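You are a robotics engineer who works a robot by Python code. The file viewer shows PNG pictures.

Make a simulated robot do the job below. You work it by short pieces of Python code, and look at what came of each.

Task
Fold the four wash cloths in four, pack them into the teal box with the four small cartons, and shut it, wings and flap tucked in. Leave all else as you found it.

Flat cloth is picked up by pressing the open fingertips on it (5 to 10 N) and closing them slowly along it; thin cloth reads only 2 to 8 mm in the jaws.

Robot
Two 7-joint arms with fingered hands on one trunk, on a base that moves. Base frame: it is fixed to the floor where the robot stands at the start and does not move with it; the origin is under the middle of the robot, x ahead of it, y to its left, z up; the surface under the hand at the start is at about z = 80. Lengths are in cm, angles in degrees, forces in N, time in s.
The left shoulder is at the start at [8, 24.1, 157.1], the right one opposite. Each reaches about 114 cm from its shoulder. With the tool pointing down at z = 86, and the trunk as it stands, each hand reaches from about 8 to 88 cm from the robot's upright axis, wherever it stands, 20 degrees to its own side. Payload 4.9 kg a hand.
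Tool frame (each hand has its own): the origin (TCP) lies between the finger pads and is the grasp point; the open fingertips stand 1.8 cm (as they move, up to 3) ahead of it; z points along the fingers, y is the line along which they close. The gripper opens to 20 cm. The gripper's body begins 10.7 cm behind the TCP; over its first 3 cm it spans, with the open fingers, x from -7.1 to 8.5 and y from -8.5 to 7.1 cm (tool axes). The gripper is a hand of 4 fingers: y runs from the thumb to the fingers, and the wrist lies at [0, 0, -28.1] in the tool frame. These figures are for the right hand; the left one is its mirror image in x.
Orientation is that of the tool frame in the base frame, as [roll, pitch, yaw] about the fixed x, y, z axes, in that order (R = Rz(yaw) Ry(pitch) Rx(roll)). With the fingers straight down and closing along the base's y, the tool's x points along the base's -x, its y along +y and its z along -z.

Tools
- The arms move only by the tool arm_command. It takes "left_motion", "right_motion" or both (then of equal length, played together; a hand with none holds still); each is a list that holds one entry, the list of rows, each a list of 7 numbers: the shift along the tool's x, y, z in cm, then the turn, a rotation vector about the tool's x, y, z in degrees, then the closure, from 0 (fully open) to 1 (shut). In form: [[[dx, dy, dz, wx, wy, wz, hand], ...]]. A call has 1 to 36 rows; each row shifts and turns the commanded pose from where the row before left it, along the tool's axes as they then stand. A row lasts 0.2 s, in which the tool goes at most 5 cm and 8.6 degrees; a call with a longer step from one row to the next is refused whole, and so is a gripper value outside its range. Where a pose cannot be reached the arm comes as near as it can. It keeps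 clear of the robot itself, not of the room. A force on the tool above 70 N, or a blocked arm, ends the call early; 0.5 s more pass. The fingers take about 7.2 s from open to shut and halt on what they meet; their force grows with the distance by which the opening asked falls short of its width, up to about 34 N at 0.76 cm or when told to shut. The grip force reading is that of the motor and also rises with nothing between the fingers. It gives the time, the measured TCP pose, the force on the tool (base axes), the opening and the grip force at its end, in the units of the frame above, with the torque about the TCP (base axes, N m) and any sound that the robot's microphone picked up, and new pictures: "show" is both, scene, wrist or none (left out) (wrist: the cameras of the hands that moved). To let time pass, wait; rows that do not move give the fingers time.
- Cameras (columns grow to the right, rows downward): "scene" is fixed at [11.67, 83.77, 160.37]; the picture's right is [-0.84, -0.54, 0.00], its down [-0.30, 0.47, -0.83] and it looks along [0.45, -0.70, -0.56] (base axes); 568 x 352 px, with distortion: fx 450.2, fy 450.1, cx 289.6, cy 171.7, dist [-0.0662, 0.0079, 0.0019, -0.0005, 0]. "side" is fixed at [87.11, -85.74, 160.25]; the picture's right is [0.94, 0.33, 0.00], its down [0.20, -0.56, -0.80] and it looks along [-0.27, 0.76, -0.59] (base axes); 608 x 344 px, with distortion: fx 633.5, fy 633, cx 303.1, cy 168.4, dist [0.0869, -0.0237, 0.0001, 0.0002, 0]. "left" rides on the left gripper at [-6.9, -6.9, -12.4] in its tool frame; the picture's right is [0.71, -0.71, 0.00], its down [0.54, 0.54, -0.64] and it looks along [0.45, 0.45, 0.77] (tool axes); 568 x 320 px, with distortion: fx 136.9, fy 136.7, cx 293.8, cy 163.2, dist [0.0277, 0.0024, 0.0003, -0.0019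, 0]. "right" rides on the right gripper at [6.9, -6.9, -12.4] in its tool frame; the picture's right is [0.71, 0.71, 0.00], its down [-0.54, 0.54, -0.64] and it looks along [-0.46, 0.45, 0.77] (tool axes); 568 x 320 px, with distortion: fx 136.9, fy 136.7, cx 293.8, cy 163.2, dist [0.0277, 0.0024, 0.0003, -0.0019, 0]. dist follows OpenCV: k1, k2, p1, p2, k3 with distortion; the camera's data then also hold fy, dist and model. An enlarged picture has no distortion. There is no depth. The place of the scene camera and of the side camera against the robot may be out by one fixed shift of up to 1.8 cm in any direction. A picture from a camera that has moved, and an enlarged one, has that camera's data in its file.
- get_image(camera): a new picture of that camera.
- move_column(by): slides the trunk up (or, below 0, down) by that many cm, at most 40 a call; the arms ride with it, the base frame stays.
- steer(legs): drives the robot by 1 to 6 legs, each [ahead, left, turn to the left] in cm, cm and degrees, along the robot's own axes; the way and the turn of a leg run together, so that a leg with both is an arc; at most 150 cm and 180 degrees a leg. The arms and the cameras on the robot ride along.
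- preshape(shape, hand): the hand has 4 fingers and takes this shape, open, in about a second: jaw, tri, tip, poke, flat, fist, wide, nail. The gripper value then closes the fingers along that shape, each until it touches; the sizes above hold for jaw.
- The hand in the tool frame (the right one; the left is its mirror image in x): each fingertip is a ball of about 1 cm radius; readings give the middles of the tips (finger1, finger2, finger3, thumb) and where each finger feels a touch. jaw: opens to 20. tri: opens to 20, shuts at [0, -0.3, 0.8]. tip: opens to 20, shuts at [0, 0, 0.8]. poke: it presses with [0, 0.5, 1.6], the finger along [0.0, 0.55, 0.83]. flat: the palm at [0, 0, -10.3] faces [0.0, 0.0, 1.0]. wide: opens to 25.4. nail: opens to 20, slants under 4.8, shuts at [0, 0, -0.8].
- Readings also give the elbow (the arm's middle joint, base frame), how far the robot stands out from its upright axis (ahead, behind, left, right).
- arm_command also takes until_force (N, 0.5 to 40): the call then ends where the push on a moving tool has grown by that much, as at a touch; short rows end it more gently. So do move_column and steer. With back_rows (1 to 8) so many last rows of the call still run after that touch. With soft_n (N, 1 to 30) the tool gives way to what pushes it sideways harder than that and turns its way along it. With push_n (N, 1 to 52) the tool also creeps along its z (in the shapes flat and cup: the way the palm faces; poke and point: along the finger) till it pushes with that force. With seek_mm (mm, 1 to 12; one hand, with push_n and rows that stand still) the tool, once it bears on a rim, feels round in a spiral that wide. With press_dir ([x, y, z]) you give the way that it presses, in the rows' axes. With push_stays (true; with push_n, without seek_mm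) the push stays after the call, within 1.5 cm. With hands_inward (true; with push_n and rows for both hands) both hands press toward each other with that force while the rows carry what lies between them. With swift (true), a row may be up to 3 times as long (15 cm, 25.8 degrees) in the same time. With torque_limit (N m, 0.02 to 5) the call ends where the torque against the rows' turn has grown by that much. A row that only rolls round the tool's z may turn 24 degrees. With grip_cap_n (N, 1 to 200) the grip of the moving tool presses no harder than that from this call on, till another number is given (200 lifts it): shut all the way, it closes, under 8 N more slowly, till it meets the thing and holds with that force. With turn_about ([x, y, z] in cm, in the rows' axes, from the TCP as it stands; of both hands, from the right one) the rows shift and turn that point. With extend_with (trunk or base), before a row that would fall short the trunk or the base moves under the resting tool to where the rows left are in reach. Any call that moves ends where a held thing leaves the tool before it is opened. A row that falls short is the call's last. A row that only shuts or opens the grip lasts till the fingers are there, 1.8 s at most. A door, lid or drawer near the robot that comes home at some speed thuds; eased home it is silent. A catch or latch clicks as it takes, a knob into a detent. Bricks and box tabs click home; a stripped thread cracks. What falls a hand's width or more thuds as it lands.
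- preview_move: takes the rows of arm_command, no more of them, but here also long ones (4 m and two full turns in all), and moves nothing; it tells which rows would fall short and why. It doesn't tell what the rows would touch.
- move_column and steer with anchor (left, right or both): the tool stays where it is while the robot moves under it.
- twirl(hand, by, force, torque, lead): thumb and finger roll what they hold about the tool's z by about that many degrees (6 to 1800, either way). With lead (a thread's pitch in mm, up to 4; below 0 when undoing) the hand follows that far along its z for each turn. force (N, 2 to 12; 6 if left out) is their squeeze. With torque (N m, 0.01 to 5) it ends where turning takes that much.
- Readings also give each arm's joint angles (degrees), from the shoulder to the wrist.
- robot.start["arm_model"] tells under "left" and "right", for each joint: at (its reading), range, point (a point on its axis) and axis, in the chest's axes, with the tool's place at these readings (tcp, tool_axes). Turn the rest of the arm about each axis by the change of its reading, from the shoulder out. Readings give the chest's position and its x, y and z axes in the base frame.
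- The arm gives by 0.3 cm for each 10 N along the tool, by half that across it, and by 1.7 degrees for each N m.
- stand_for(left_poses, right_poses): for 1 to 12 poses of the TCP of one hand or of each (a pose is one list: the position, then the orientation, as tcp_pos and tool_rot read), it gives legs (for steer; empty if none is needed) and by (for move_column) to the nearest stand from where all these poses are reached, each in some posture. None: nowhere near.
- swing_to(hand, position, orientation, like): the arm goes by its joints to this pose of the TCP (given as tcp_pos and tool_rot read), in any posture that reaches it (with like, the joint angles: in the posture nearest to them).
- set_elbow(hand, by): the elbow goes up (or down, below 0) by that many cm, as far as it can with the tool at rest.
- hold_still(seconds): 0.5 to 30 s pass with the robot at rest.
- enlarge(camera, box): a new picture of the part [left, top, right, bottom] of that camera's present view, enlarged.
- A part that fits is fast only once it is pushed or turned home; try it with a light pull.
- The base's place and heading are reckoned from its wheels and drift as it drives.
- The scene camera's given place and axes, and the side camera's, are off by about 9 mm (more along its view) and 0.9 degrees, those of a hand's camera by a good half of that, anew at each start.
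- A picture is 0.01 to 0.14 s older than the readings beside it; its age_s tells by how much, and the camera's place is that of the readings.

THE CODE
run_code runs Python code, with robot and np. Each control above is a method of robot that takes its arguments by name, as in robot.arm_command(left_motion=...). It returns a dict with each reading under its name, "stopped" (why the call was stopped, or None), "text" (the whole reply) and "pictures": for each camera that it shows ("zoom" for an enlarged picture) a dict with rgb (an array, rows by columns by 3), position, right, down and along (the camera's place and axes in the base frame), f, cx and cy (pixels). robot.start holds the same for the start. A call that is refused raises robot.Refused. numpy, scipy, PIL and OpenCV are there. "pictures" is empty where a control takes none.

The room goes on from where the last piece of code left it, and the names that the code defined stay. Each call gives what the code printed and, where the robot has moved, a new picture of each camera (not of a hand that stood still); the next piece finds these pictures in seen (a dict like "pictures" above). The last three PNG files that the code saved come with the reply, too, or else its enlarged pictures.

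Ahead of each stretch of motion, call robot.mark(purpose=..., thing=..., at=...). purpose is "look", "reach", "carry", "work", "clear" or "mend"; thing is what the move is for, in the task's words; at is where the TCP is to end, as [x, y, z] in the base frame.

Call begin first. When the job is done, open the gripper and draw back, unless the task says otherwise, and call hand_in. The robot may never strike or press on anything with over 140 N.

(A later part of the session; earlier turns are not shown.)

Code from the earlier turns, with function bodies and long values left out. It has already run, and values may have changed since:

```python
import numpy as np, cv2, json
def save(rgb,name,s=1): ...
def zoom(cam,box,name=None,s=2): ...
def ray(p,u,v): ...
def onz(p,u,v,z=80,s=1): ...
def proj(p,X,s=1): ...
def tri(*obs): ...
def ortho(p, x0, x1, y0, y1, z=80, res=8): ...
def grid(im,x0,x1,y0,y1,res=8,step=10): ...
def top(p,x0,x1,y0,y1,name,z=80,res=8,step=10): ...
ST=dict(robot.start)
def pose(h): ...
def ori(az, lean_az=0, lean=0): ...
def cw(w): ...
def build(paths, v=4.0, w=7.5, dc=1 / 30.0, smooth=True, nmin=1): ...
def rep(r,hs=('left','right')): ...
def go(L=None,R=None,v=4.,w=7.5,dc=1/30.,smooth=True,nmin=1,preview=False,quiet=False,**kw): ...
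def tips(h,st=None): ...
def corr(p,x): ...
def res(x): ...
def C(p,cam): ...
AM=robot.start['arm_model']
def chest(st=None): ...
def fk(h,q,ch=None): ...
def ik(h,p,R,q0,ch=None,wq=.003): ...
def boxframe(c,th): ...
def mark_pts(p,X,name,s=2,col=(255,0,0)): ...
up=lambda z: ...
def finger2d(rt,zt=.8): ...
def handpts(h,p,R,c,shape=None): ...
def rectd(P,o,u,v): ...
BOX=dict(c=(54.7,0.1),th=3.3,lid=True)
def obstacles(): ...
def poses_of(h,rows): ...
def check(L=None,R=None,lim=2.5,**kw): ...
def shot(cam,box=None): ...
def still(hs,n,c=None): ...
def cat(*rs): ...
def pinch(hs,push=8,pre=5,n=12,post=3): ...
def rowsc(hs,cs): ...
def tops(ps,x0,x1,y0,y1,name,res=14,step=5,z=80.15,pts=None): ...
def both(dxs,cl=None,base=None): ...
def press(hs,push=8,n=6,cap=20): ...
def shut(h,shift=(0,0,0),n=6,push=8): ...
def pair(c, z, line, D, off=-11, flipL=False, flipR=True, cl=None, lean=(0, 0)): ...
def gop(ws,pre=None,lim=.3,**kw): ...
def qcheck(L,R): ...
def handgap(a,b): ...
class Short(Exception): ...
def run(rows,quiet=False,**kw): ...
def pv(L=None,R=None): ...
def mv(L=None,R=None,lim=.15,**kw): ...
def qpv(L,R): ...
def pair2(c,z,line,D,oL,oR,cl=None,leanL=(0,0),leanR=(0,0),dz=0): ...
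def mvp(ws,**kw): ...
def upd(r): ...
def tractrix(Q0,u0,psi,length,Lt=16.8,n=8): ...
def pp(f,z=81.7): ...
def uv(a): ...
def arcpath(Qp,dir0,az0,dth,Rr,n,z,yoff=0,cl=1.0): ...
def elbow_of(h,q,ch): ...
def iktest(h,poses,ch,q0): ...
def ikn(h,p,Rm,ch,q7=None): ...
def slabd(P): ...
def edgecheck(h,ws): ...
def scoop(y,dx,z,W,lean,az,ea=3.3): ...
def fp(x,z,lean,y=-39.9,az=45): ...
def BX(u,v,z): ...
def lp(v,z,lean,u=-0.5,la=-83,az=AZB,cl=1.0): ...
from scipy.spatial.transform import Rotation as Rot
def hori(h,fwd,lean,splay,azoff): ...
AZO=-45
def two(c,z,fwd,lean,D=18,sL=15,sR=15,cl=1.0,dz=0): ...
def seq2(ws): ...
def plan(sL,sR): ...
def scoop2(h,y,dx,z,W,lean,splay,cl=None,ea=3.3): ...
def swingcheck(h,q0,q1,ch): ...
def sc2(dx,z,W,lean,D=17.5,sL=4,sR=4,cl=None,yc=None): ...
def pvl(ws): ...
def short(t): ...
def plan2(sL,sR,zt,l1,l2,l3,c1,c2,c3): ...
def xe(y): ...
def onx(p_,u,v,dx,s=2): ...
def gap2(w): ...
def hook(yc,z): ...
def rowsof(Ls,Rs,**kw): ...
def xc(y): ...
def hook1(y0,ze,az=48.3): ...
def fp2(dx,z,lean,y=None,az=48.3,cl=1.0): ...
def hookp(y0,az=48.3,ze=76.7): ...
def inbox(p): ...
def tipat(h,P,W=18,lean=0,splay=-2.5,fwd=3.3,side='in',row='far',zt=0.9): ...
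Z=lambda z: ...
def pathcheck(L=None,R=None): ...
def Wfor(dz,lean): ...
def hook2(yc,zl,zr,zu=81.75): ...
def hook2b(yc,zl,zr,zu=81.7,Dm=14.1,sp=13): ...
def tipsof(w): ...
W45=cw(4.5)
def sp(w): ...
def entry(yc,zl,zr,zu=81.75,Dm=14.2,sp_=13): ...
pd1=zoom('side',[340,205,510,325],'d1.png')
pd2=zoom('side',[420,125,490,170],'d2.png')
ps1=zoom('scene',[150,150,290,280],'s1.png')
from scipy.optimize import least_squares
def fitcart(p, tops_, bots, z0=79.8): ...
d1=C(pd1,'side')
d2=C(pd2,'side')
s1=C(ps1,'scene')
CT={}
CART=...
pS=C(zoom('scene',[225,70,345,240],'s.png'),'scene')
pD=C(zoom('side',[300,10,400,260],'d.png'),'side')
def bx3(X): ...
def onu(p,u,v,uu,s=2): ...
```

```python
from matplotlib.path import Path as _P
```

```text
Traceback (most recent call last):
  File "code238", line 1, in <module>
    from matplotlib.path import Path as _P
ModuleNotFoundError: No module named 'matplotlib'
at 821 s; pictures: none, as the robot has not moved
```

```python
half=[(0,80),(15.5,80),(15.5,89.3),(18.8,91.4),(20.8,93.7),(22.5,96.8),(22.5,103.3),(14.5,106.5),(13.7,106.8),(13.7,114),(12,114.8),(0,114.8)]
LIDP=np.array(half+[(-a,b) for a,b in half[::-1]],np.float32)
def lidd(P):
    P=np.atleast_2d(P); d=P[:,:2]-BOX['c']; u=d@uv(BOX['th'])-9.2; v=d@uv(BOX['th']+90)
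    e=np.array([max(0,-cv2.pointPolygonTest(LIDP,(float(a),float(b)),True)) for a,b in zip(v,P[:,2])])
    return np.hypot(np.maximum(np.abs(u)-0.2,0),e)-P[:,3]
def armpts(h,q,ch):
    f=fk(h,q,ch); p=f[2]; out=[[*p[3],6.6],[*p[5],4.3]]
    for s in np.linspace(0,1,12): out.append([*(p[4]*(1-s)+p[5]*s),4.8-1.2*s])
    for s in np.linspace(0,1,4): out.append([*(p[3]*(1-s)+p[4]*s),5.2])
    return np.array(out)
def chest_at(x,y,hd,z): return (np.array([x+0.4*np.cos(np.radians(hd)),y+0.4*np.sin(np.radians(hd)),z]),Rot.from_euler('z',hd,degrees=True).as_matrix())
def tilt(Rm,az,a):  # wrist goes toward azimuth az
    d=np.array([*uv(az),0]); return Rot.from_rotvec(np.cross([0,0,1.],d)*np.radians(a))*Rm
def swivels(h,w,ch,q3s=(-90,-60,-30,0,30)):
    out=[]
    for q3 in q3s:
        lo,hi=np.array(AM[h]['range']).T; best=None
        for q7 in(-100,0,100):
            q0=np.array([10,50,q3,55,-q3*.8,-90,q7],float)
            f=lambda q:(lambda a:np.r_[a[0]-w[0],np.degrees((a[1].inv()*w[1]).as_rotvec())*.5,(q[2]-q3)*.2,(q-q0)*.001])(fk(h,q,ch))
            s=least_squares(f,q0,bounds=(lo,hi),max_nfev=60); e=np.linalg.norm(s.fun[:7])
            if best is None or e<best[0]-1e-3: best=(e,s.x)
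            if e<.02: break
        out.append((q3,round(best[0],1),np.round(best[1]).astype(int).tolist(),round(float(lidd(armpts(h,best[1],ch)).min()),1)))
    return out
k=CART['cream']; Rc=tilt(tilt(hori('right',90+k['az'],0,0,AZO),k['az'],10),k['az']-90,6)
wc=(np.array([*(k['c']+1.0*uv(k['az'])),82.4]),Rc,cw(9.3))
k=CART['shampoo']; Rs=tilt(hori('right',k['az']+45,0,0,AZO),-140,8); wsb=(np.array([*k['c'],82.4]),Rs,cw(9))
k=CART['soap']; wso=(np.array([*k['c'],82.2]),hori('right',k['az']+90,0,0,AZO),cw(12))
for w in (wc,wsb,wso): print('hand',round(float(lidd(handpts('right',*w)).min()),1))
for st in ((2,-42,45,140),(2,-42,45,128),(2.5,-48,65,135)):
    ch=chest_at(*st); print(st)
    for nm,w in (('cream',wc),('shampoo',wsb),('soap',wso)):
        print(' ',nm); [print('    ',a) for a in swivels('right',w,ch,(-80,-40,0,30))]
```

```text
hand 1.8
hand 11.0
hand -1.4
(2, -42, 45, 140)
  cream
     (-80, np.float64(0.0), [28, 61, -80, 53, 73, -78, -68], 5.4)
     (-40, np.float64(0.0), [18, 47, -40, 53, 40, -93, -78], 1.3)
     (0, np.float64(0.0), [1, 42, 0, 53, 11, -99, -91], -1.4)
     (30, np.float64(0.0), [-12, 45, 30, 53, -10, -99, -101], -3.5)
  shampoo
     (-80, np.float64(0.0), [28, 64, -80, 42, 62, -70, -11], 11.0)
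     (-40, np.float64(0.0), [21, 52, -40, 42, 29, -80, -21], 5.9)
     (0, np.float64(0.0), [7, 48, 0, 42, 0, -83, -33], 2.3)
     (30, np.float64(0.0), [-4, 51, 30, 42, -21, -81, -42], 1.7)
  soap
     (-80, np.float64(0.0), [49, 49, -80, 82, 48, -92, -88], 5.1)
     (-40, np.float64(0.0), [32, 30, -40, 82, 20, -105, -107], 1.6)
     (0, np.float64(0.0), [6, 26, 0, 82, 0, -108, -122], 0.1)
     (30, np.float64(0.0), [-14, 28, 30, 82, -14, -106, -133], -0.3)
(2, -42, 45, 128)
  cream
     (-80, np.float64(0.0), [32, 68, -80, 65, 77, -86, -61], 5.7)
     (-40, np.float64(0.0), [21, 50, -40, 65, 43, -105, -72], -1.7)
     (0, np.float64(0.0), [1, 45, 0, 65, 12, -113, -88], -3.9)
     (30, np.float64(0.0), [-14, 48, 30, 65, -12, -113, -101], -3.7)
  shampoo
     (-80, np.float64(0.0), [34, 70, -80, 56, 65, -80, -5], 10.5)
     (-40, np.float64(0.0), [25, 55, -40, 56, 31, -94, -18], 4.1)
     (0, np.float64(0.0), [7, 50, 0, 56, 0, -98, -33], -2.2)
     (30, np.float64(0.0), [-6, 53, 30, 56, -22, -96, -45], -4.3)
  soap
     (-80, np.float64(0.0), [50, 59, -80, 91, 59, -99, -81], 5.1)
     (-40, np.float64(1.4), [36, 38, -44, 90, 29, -115, -101], 1.2)
     (0, np.float64(3.7), [6, 28, 0, 91, 0, -115, -122], -2.6)
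     (30, np.float64(2.5), [-19, 34, 35, 90, -22, -115, -138], -3.5)
(2.5, -48, 65, 135)
  cream
     (-80, np.float64(0.0), [56, 60, -80, 70, 70, -85, -60], 6.2)
     (-40, np.float64(0.0), [43, 42, -40, 70, 38, -103, -73], -1.5)
     (0, np.float64(0.0), [21, 37, 0, 70, 12, -110, -88], -4.1)
     (30, np.float64(0.0), [4, 40, 30, 70, -8, -110, -100], -3.8)
  shampoo
     (-80, np.float64(0.0), [58, 63, -80, 62, 57, -79, -3], 11.3)
     (-40, np.float64(0.0), [47, 46, -40, 62, 26, -92, -18], 4.3)
     (0, np.float64(0.0), [27, 41, 0, 62, 0, -96, -33], -1.9)
     (30, np.float64(0.0), [12, 44, 30, 62, -19, -94, -44], -3.4)
  soap
     (-80, np.float64(0.0), [74, 48, -80, 94, 48, -100, -84], 4.7)
     (-40, np.float64(0.0), [55, 27, -40, 94, 19, -114, -107], 0.6)
     (0, np.float64(0.8), [26, 22, 0, 94, 0, -115, -122], -1.7)
     (30, np.float64(0.2), [3, 25, 30, 94, -14, -115, -133], -1.9)
at 821 s; pictures: none, as the robot has not moved
```

```python
k=CART['soap']; wso=(np.array([*k['c'],82.2]),tilt(hori('right',97,0,0,AZO),7,8),cw(11.5)); print('hand',round(float(lidd(handpts('right',*wso)).min()),1))
for st in ((2,-42,45,146),(2,-42,55,146)):
    ch=chest_at(*st); print(st)
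    for nm,w in (('cream',wc),('shampoo',wsb),('soap',wso),('inbox',(BX(0,7.5,86.5),hori('right',97,0,0,AZO),0))):
        print(' ',nm); [print('    ',a) for a in swivels('right',w,ch,(-100,-70,-40))]
    for w in (lp(-11,94,0),lp(-4,86,32)):
        print('  left'); [print('    ',a) for a in swivels('left',w,ch,(-80,-40,0))]
```

```text
hand 1.2
(2, -42, 45, 146)
  cream
     (-100, np.float64(0.0), [23, 66, -100, 43, 93, -65, -73], 5.1)
     (-70, np.float64(0.0), [22, 55, -70, 43, 64, -76, -75], 4.0)
     (-40, np.float64(0.0), [15, 47, -40, 43, 40, -84, -82], 2.2)
  shampoo
     (-100, np.float64(0.0), [21, 67, -100, 27, 85, -57, -17], 10.4)
     (-70, np.float64(0.0), [20, 60, -70, 27, 57, -64, -19], 9.5)
     (-40, np.float64(0.0), [16, 55, -40, 27, 32, -69, -24], 8.0)
  soap
     (-100, np.float64(0.0), [44, 62, -100, 67, 75, -75, -70], 8.8)
     (-70, np.float64(0.0), [42, 45, -70, 67, 48, -91, -79], 6.7)
     (-40, np.float64(0.0), [31, 34, -40, 67, 27, -100, -90], 4.1)
  inbox
     (-100, np.float64(0.0), [13, 67, -100, 65, 73, -72, -41], 4.7)
     (-70, np.float64(0.0), [11, 50, -70, 65, 47, -88, -50], 4.7)
     (-40, np.float64(0.0), [1, 39, -40, 65, 24, -97, -62], 4.7)
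  left
     (-80, np.float64(0.0), [7, 55, -80, 83, 55, -94, -12], 7.7)
     (-40, np.float64(0.0), [-9, 35, -40, 83, 23, -110, -31], 7.7)
     (0, np.float64(0.0), [-35, 30, 0, 83, 0, -113, -48], 7.7)
  left
     (-80, np.float64(0.0), [15, 53, -80, 58, 87, -77, -46], 5.2)
     (-40, np.float64(0.0), [3, 39, -40, 58, 56, -94, -52], 5.2)
     (0, np.float64(0.0), [-17, 35, 0, 58, 31, -104, -62], 5.2)
(2, -42, 55, 146)
  cream
     (-100, np.float64(0.0), [43, 64, -100, 57, 85, -66, -66], 6.4)
     (-70, np.float64(0.0), [41, 49, -70, 57, 58, -81, -72], 4.6)
     (-40, np.float64(0.0), [32, 40, -40, 57, 36, -91, -80], 1.6)
  shampoo
     (-100, np.float64(0.0), [44, 66, -100, 47, 74, -60, -6], 12.6)
     (-70, np.float64(0.0), [42, 54, -70, 47, 48, -71, -13], 10.1)
     (-40, np.float64(0.0), [35, 45, -40, 47, 26, -78, -22], 6.2)
  soap
     (-100, np.float64(0.0), [62, 60, -100, 76, 70, -78, -68], 8.8)
     (-70, np.float64(0.0), [59, 39, -70, 76, 43, -96, -80], 6.0)
     (-40, np.float64(0.0), [46, 28, -40, 76, 23, -104, -93], 3.1)
  inbox
     (-100, np.float64(0.0), [29, 65, -100, 76, 68, -75, -36], 3.2)
     (-70, np.float64(0.0), [27, 45, -70, 76, 41, -93, -49], 4.7)
     (-40, np.float64(0.0), [14, 33, -40, 76, 21, -101, -62], 4.7)
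  left
     (-80, np.float64(0.0), [-7, 60, -80, 74, 58, -90, -16], 7.7)
     (-40, np.float64(0.0), [-20, 41, -40, 74, 26, -106, -33], 7.7)
     (0, np.float64(0.0), [-43, 36, 0, 74, 0, -109, -49], 7.7)
  left
     (-80, np.float64(0.0), [-4, 58, -80, 43, 94, -76, -54], 5.2)
     (-40, np.float64(0.0), [-12, 47, -40, 43, 60, -90, -57], 5.2)
     (0, np.float64(0.0), [-27, 44, 0, 43, 30, -98, -65], 5.2)
at 821 s; pictures: none, as the robot has not moved
```

```python
L=[(np.array([36.8,-45.1,88.]),ori(48.3,3.3,50),1.0),(np.array([39.5,-46.5,95.]),ori(35,3.3,22),1.0),(np.array([41,-50,102.5]),ori(-15,3.3,4),1.0)]
ok=pv(L); print(ok)
robot.mark(purpose='carry',thing='folded yellow wash cloth into the teal box',at=[round(float(a),1) for a in lp(-4,86,32)[0]])
if ok: r=go(L,v=[2,2.5,2.5],w=5); print(ST['left_elbow'])
# right hand: pose that, after the drive, waits right of the lid
def before_drive(p,Rm,b1,b0=None):
    b0=b0 or ST['robot x, y, heading']; d=b1[2]-b0[2]; Rz=Rot.from_euler('z',-d,degrees=True)
    return Rz.apply(np.array(p,float)-[b1[0],b1[1],0])+[b0[0],b0[1],0],Rz*Rm
A=(2.3,-42,48)
pw,Rw=before_drive([68,-44,100],hori('right',80,0,0,AZO),A); print(pw)
for a in swivels('right',(pw,Rw),chest(),(-100,-80,-60)): print(a)
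ps=zoom('scene',[370,40,500,170],'s.png')
```

```text
True
t 825.8 stopped: None
  left [41.08, -50.13, 102.44] [176.8, -1.3, 75.0] F [2.6, 1.7, -1.5] w 2.18 g 13.9 q [23.0, 59.3, -87.4, 108.6, 57.5, -101.3, 65.6]
  > left joints allow a turn about the tool's z of: [250.0, -120.0]
[29.2, -10.3, 124.3]
[ 27.56 -95.88 100.  ]
(-100, np.float64(0.0), [103, 58, -100, 125, 58, -100, -56], 85.9)
(-80, np.float64(2.0), [105, 41, -89, 124, 47, -115, -68], 86.5)
(-60, np.float64(5.7), [104, 40, -86, 122, 48, -115, -71], 87.6)
at 826 s; pictures: scene, left, side, s.png
```

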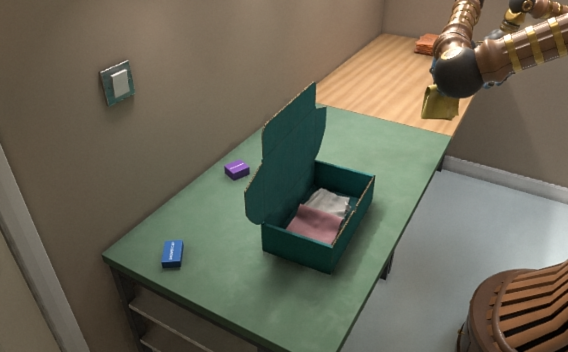

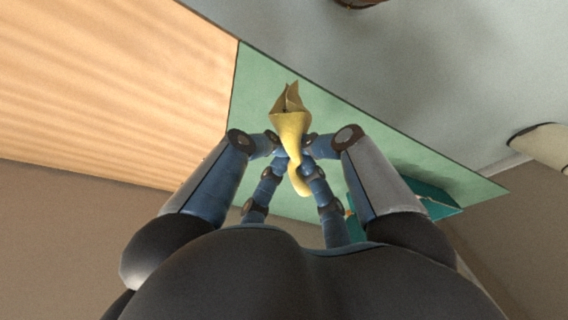

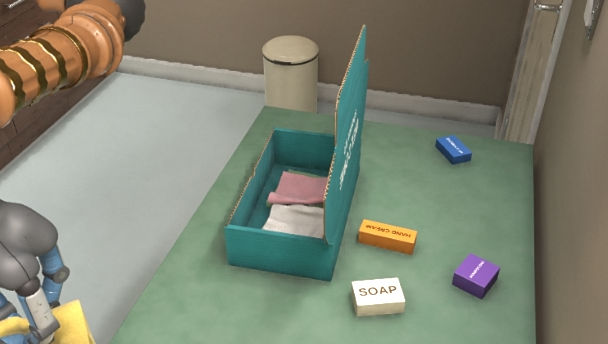

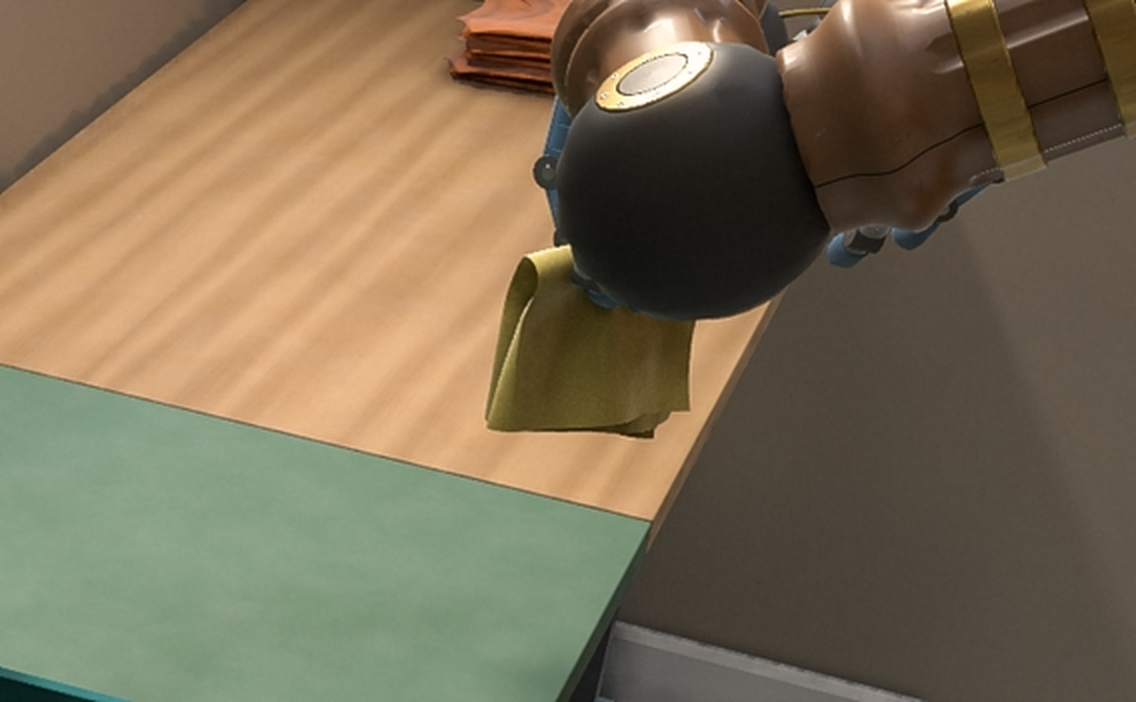

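```python
pw,Rw=before_drive([78,-39,100],hori('right',90,0,0,AZO),A); print(pw)
sw=swivels('right',(pw,Rw),chest(),(-100,-80)); print(sw)
robot.mark(purpose='reach',thing='soap carton (right hand gets ready)',at=[78,-39,100])
w=(pw,Rw,0)
try:
    r=robot.swing_to(hand='right',position=sp(w)[:3],orientation=sp(w)[3:],like=[float(a) for a in sw[1][2]]); upd(r); rep(r); print(ST['right_elbow'],ST['stands out'])
except robot.Refused as e: print('refused',e)
```

```text
[ 38.   -99.88 100.  ]
[(-100, np.float64(0.0), [88, 71, -100, 108, 69, -87, -65], 85.6), (-80, np.float64(0.0), [88, 47, -80, 108, 50, -109, -78], 85.6)]
t 837.6 stopped: None
  left [41.07, -50.08, 102.44] [176.8, -1.2, 75.0] F [3.2, -0.5, -1.5] w 2.18 g 14.3 q [23.2, 59.2, -87.4, 108.8, 57.4, -101.3, 65.6]
  right [38.1, -99.86, 99.98] [179.8, 0.1, 177.5] F [0.6, 0.5, 0.0] w 8.94 g 0.1 q [89.3, 49.7, -82.9, 108.7, 52.4, -106.9, -76.1]
[-2.5, -104.4, 118.5] [64.0, 30.0, 42.0, 67.0]
at 838 s; pictures: scene, right, side
```

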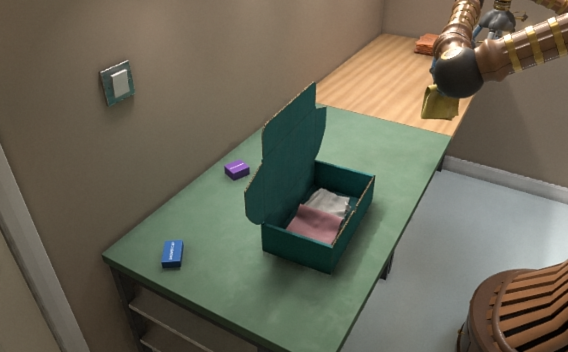

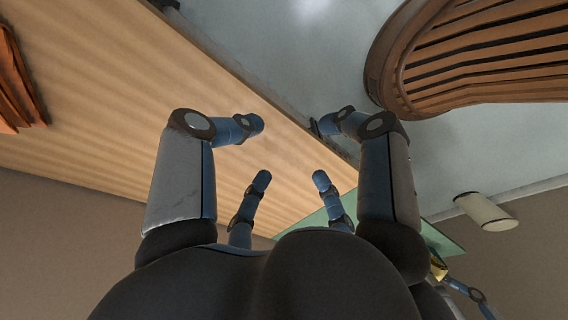

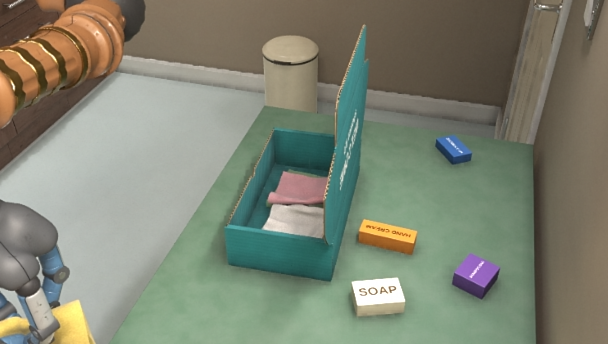

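```python
def arc_leg(b1,b0=None):
    b0=b0 or ST['robot x, y, heading']; th=b1[2]-b0[2]; D=np.array(b1[:2])-b0[:2]
    a=np.radians(b0[2]+th/2); s=np.sinc(np.radians(th)/2/np.pi)
    return [float((D@[np.cos(a),np.sin(a)])/s),float((D@[-np.sin(a),np.cos(a)])/s),float(th)]
leg=arc_leg(A); print(leg)
robot.mark(purpose='carry',thing='folded yellow wash cloth into the teal box',at=[43.3,-3.1,102.4])
r=robot.steer(legs=[leg]); upd(r); rep(r); print(ST['robot x, y, heading'],ST['chest position'],ST['left_elbow'],ST['right_elbow'])
pl=shot('left'); pr=shot('right'); save(pl['rgb'],'l.png',2); save(pr['rgb'],'r.png',2)
```

```text
[18.29178393957854, -3.6229443051913774, 47.5]
t 840.0 stopped: None
  left [42.99, -3.22, 102.41] [176.5, -1.2, 122.4] F [0.1, 2.8, -1.3] w 2.14 g 14.5 q [23.3, 59.1, -87.6, 109.3, 57.1, -101.4, 65.9]
  right [77.64, -39.22, 99.97] [-180.0, -0.1, -135.2] F [1.3, 2.2, 0.2] w 8.94 g 0.0 q [89.4, 49.7, -82.9, 108.8, 52.4, -107.1, -76.1]
[2.0, -41.83, 47.9] [2.37, -41.74, 147.03] [5.5, 15.0, 124.3] [53.4, -72.2, 118.5]
at 840 s; pictures: scene, right, left, side, l.png, r.png
```

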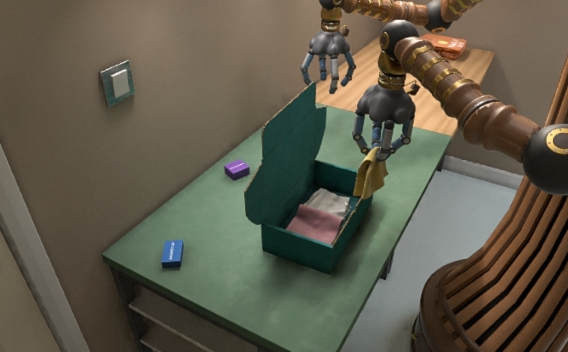

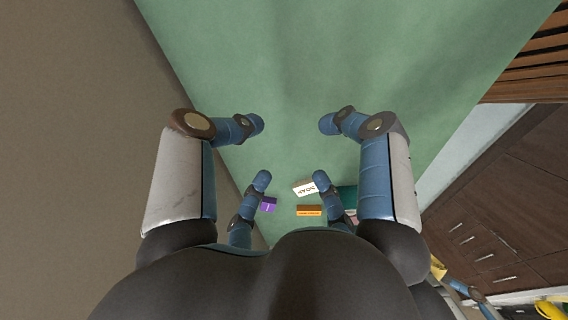

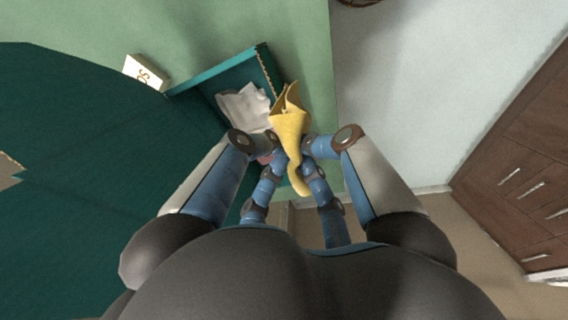

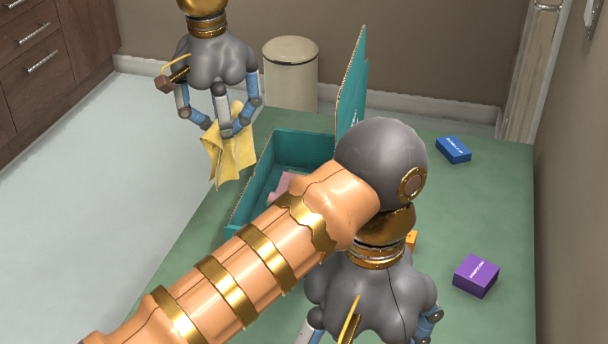

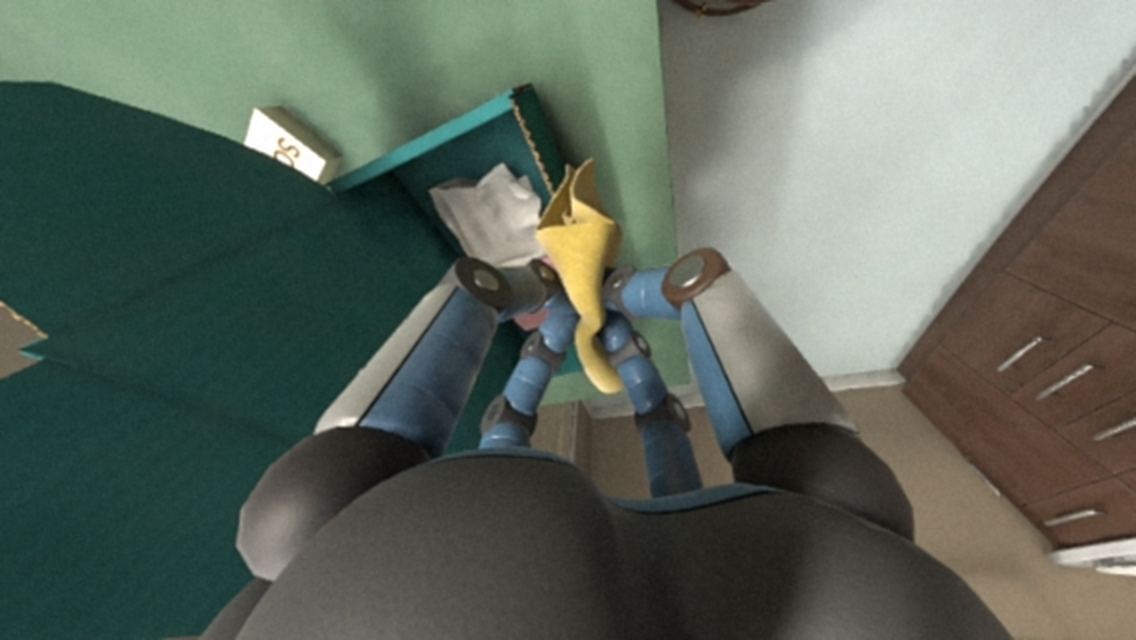

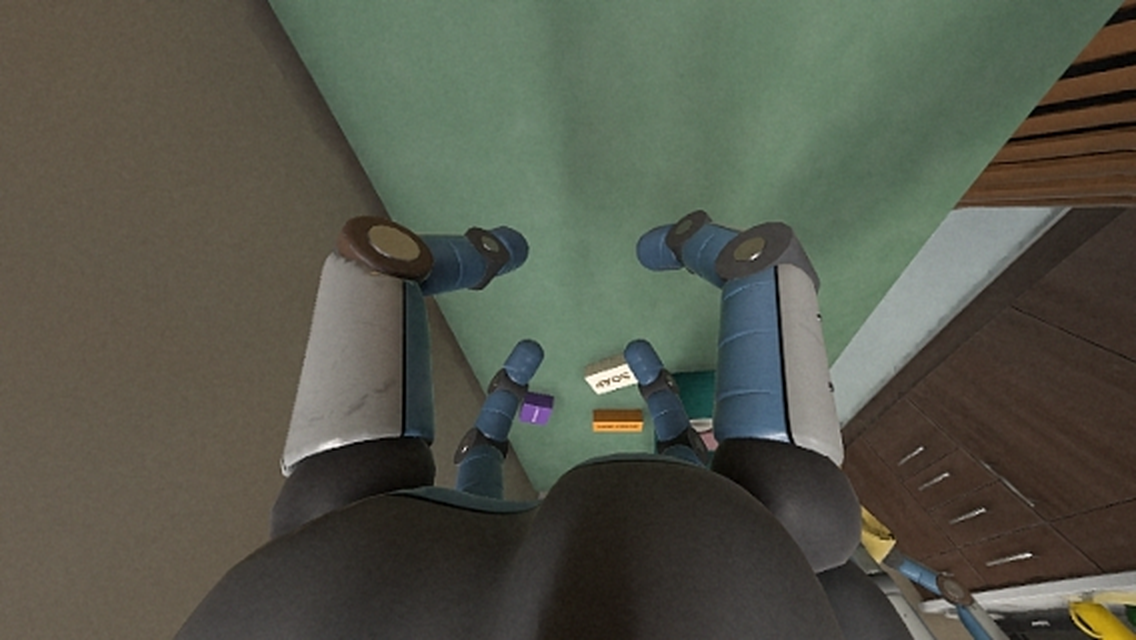

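```python
pz=zoom('left',[150,30,310,130],'l.png')
for nm,u,v,z in (('front-right rim outer',509,91,89),('back-right rim outer',328,186,89),('front wall',551,190,89),('bottom',531,84,79.8)):
    print(nm,inbox(onz(pl,u,v,z,2)))
print(np.round(onz(pl,658,20,79.8,2),1),np.round(onz(pl,677,240,79.8,2),1),xe(-20),xe(0))
```

```text
front-right rim outer [ -9.5 -15.6]
back-right rim outer [  8.4 -15.1]
front wall [-9.6 -8.9]
bottom [ -9.4 -15.6]
[ 35.1 -14.7  79.8] [33.4  5.1 79.8] 35.82 34.620000000000005
at 841 s; pictures: l.png
```

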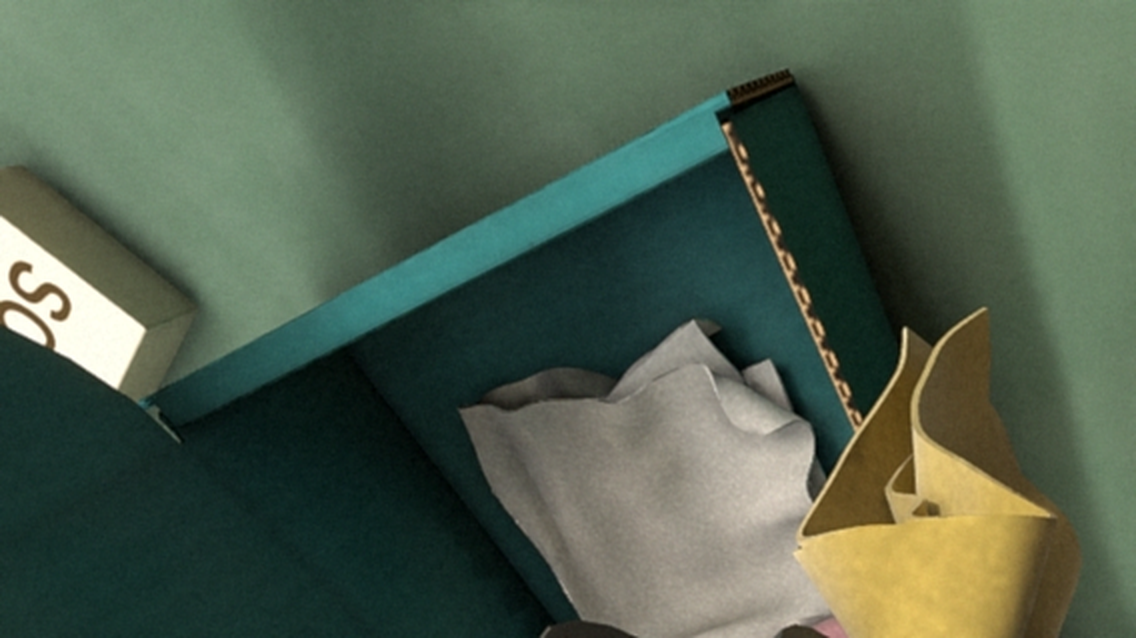

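```python
L=[(BX(-5,-7,102),ori(-5,0,1),1.0),lp(-9.5,100.5,0,u=-1.1),lp(-11.0,97,0,u=-0.9),lp(-11.8,94.6,0,u=-0.8)]
lay=[lp(-12.1,92.4,0,u=-0.8),lp(-11.0,90.9,10,u=-0.8),lp(-8.0,88.3,22,u=-0.8),lp(-4.9,86.3,32,u=-0.8)]
a=check(L+lay); ok=pv(L+lay); print(ok)
robot.mark(purpose='carry',thing='folded yellow wash cloth into the teal box',at=[round(float(a_),1) for a_ in lay[-1][0]])
if ok and a>0.8:
    r=go(L,v=[2,2,1.5,1.0],w=4.5); print(ST['left_elbow'])
    ps=zoom('scene',[260,130,390,260],'s.png'); pl=zoom('left',[170,30,400,190],'l.png')
```

```text
near (of 31 ): {('left', 'front'): (1.4, 29), ('left', 'bR'): (2.0, 24)}
True
t 846.3 stopped: None
  left [54.86, -8.66, 94.63] [-180.0, -0.2, 51.9] F [-1.1, 2.4, 1.1] w 2.14 g 13.7 q [4.3, 65.5, -92.1, 82.3, 65.4, -84.8, -6.3]
  > left joints allow a turn about the tool's z of: [170.0, -210.0]
[17.4, 9.4, 128.3]
at 847 s; pictures: scene, left, side, s.png, l.png
```

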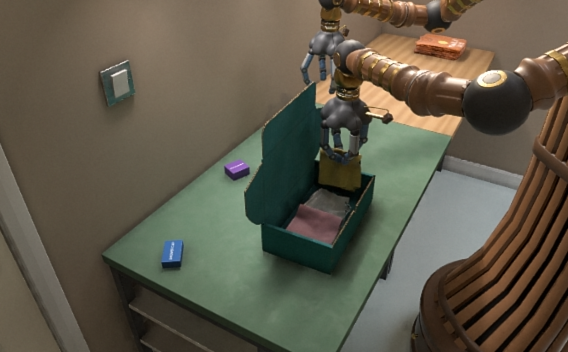

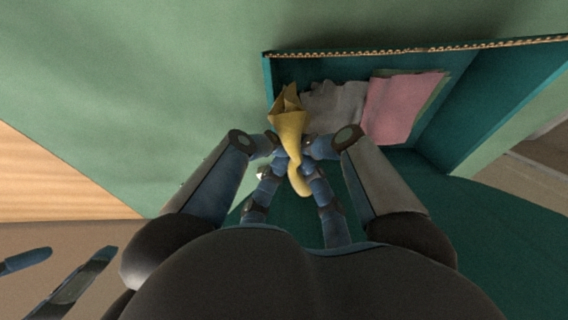

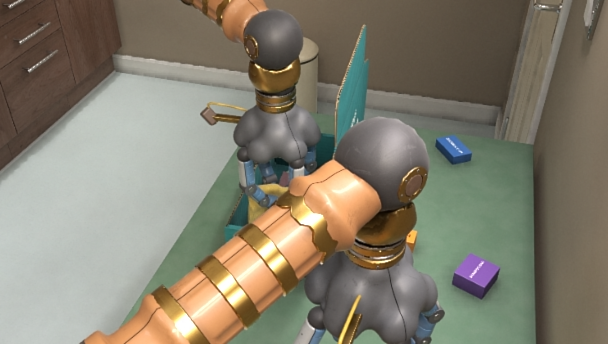

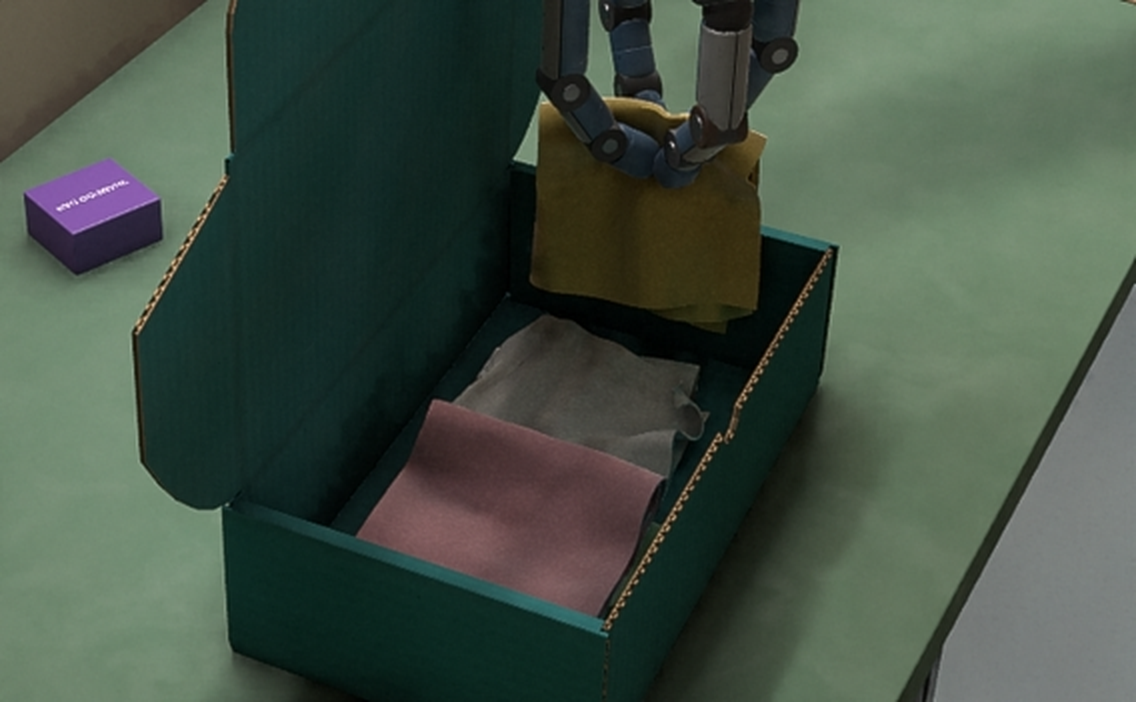

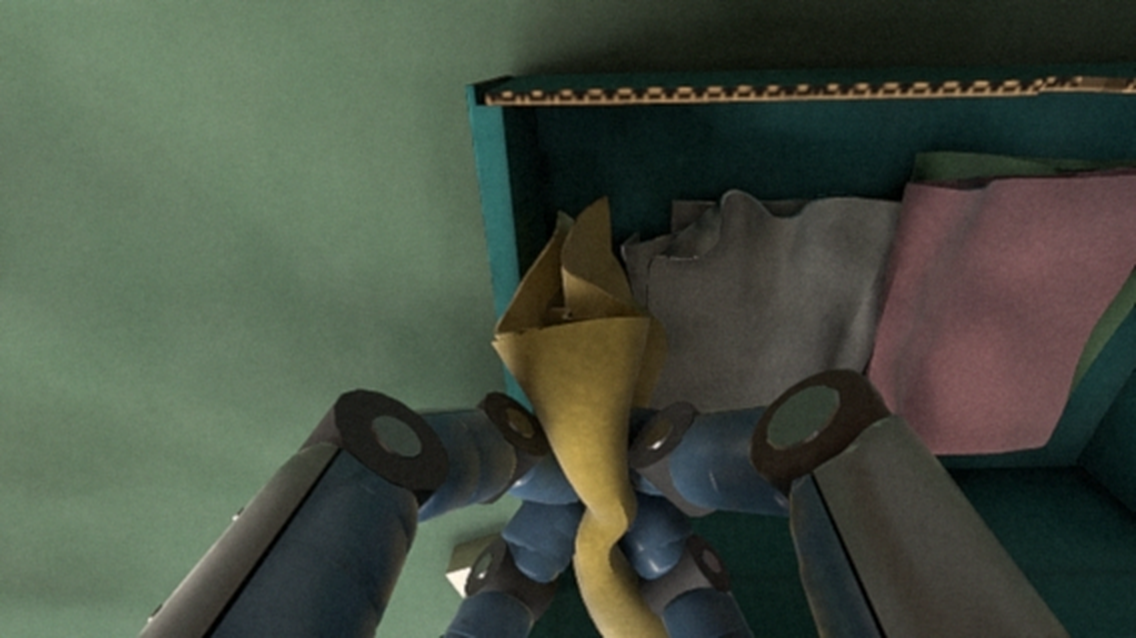

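```python
for nm,u,v,z in (('wall inner top',503,110,89),('wall inner floor',541,140,80.1),('outer layer corner',560,212,84),('inner layer corner',606,197,85),('white B',622,247,81),('pink fold',905,185,83.5),('front rim',700,98,89)):
    print(nm,inbox(onz(pl,u,v,z,2)))
for a,b in (((560,212),(725,333)),((606,197),(757,309))):
    X,e=tri((pl,*a,2),(C(ps,'scene'),*b,2)); print(bx3(X),e)
```

```text
wall inner top [ -9.6 -14.3]
wall inner floor [ -8.1 -14.1]
outer layer corner [ -6.3 -13.2]
inner layer corner [ -6.9 -11.6]
white B [ -4.4 -10.8]
pink fold [-7.1 -0.7]
front rim [-9.8 -9.2]
[ -5.3 -13.1  83.9] [0.9872826696683358, 0.9872826696683406]
[ -6.8 -11.5  87.2] [0.5069148647118721, 0.506914864711866]
at 847 s; pictures: none, as the robot has not moved
```

```python
lay=[lp(-11.3,92.4,0,u=-0.7),lp(-10.2,90.9,10,u=-0.7),lp(-7.3,88.3,22,u=-0.7),lp(-4.3,86.5,32,u=-0.7)]
r=go(lay,v=[0.8,0.8,1.0,1.0],w=4)
ps=zoom('scene',[270,140,390,240],'s.png'); pl=zoom('left',[170,30,400,190],'l.png')
```

```text
t 851.6 stopped: None
  left [54.01, -1.16, 86.49] [156.5, 21.9, 47.3] F [-2.2, 1.2, 3.3] w 2.11 g 14.3 q [10.4, 54.3, -80.1, 56.3, 87.4, -76.8, -46.8]
  > left joints allow a turn about the tool's z of: [120.0, -220.0]
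at 852 s; pictures: scene, left, side, s.png, l.png
```

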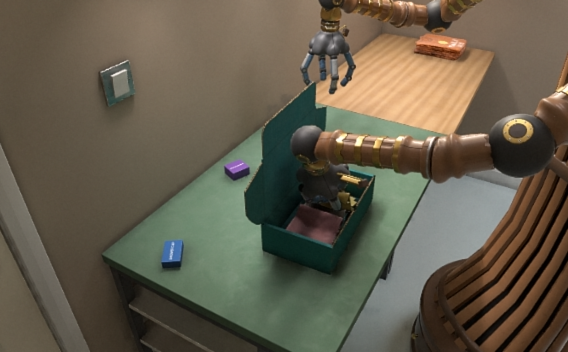

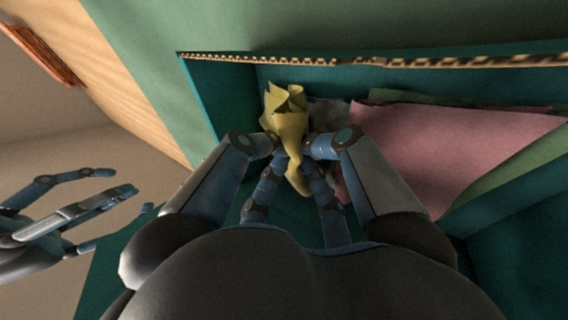

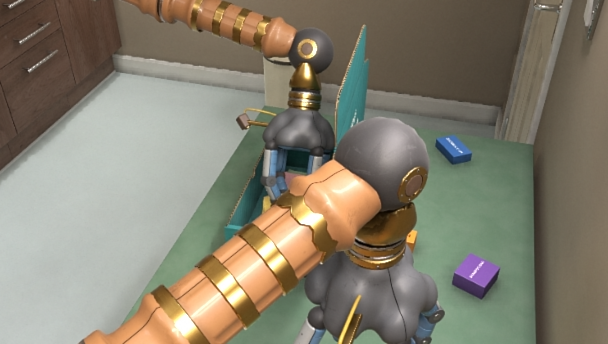

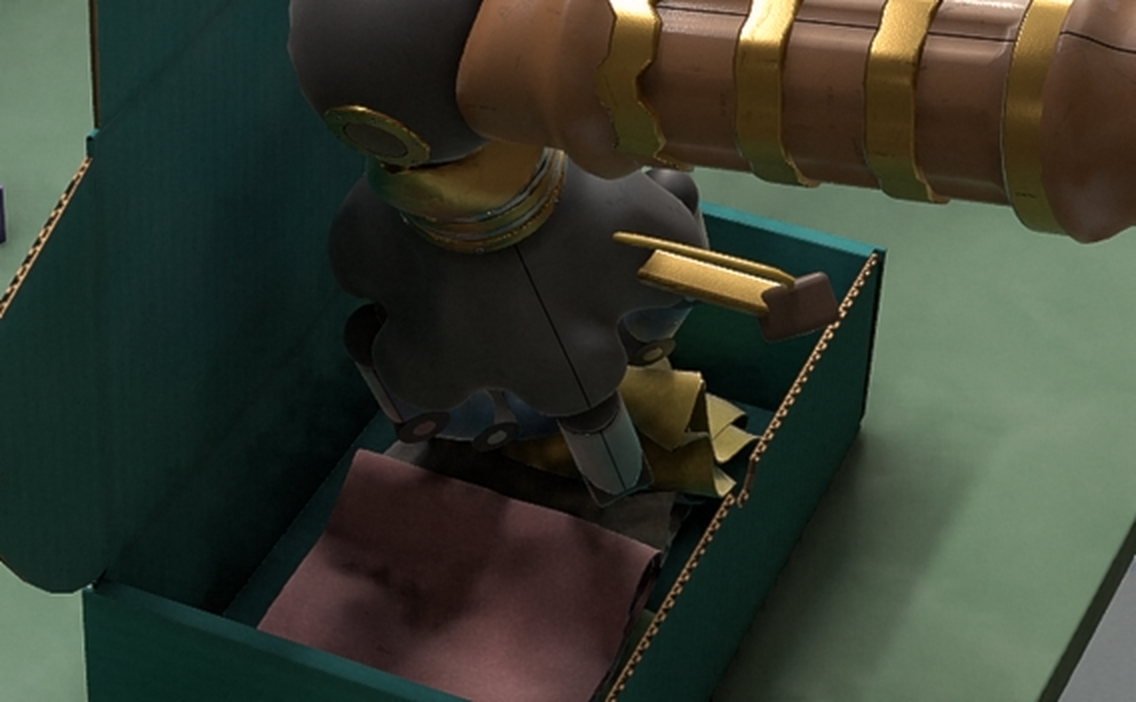

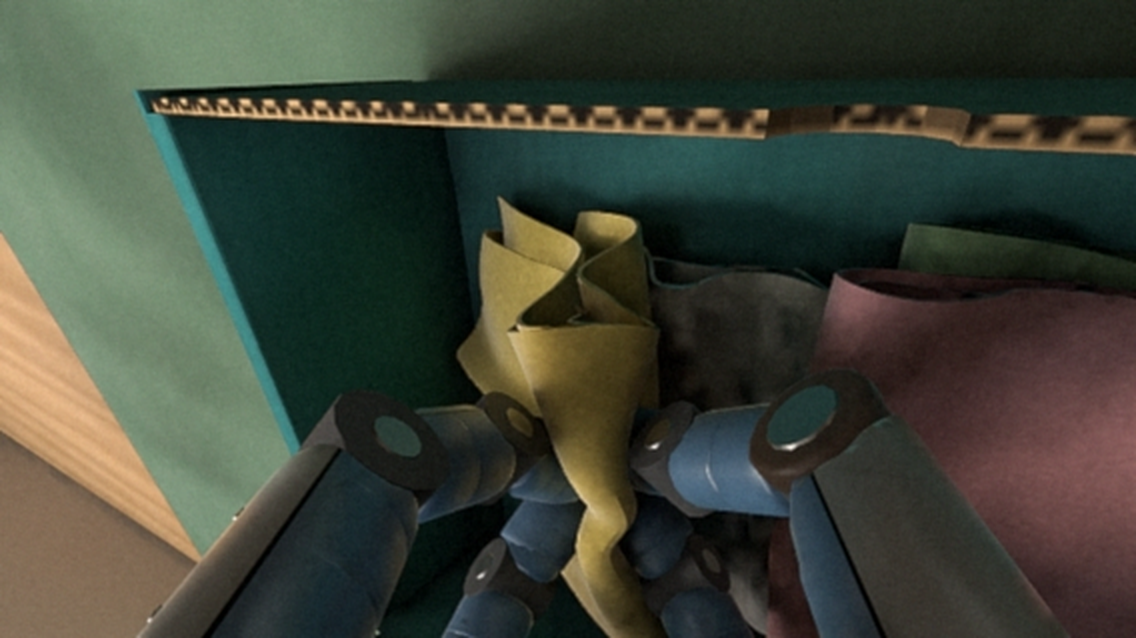

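```python
L=[lp(-1.3,87.0,30,u=-0.7,cl=W45),lp(1.0,88.5,20,u=-0.8,cl=W45),lp(1.5,93.5,5,u=-1,cl=W45),lp(1,101,0,u=-2.5,cl=W45)]
a=check(L); ok=pv(L); print(ok)
robot.mark(purpose='clear',thing='folded yellow wash cloth',at=[round(float(a_),1) for a_ in L[-1][0]])
if ok:
    r=run(rowsc(['left'],[W45]),quiet=True)
    r=go(L,v=[0.8,1.0,2.0,2.5],w=4)
    ps=zoom('scene',[280,165,380,245],'s.png'); pl=shot('left'); zoom('left',[205,45,385,150],'l.png')
```

```text
near (of 13 ): {('left', 'front'): (1.0, 1), ('left', 'back'): (2.4, 1), ('left', 'lid'): (2.4, 1), ('left', 'wings'): (1.9, 1)}
True
t 856.0 stopped: None
  left [51.69, 3.94, 101.02] [-179.9, 0.1, 51.9] F [0.3, 1.6, 0.1] w 4.56 g 0.0 q [15.9, 70.3, -90.2, 85.7, 70.2, -88.2, -15.7]
  > left joints allow a turn about the tool's z of: [160.0, -210.0]
at 856 s; pictures: scene, left, side, s.png, l.png
```

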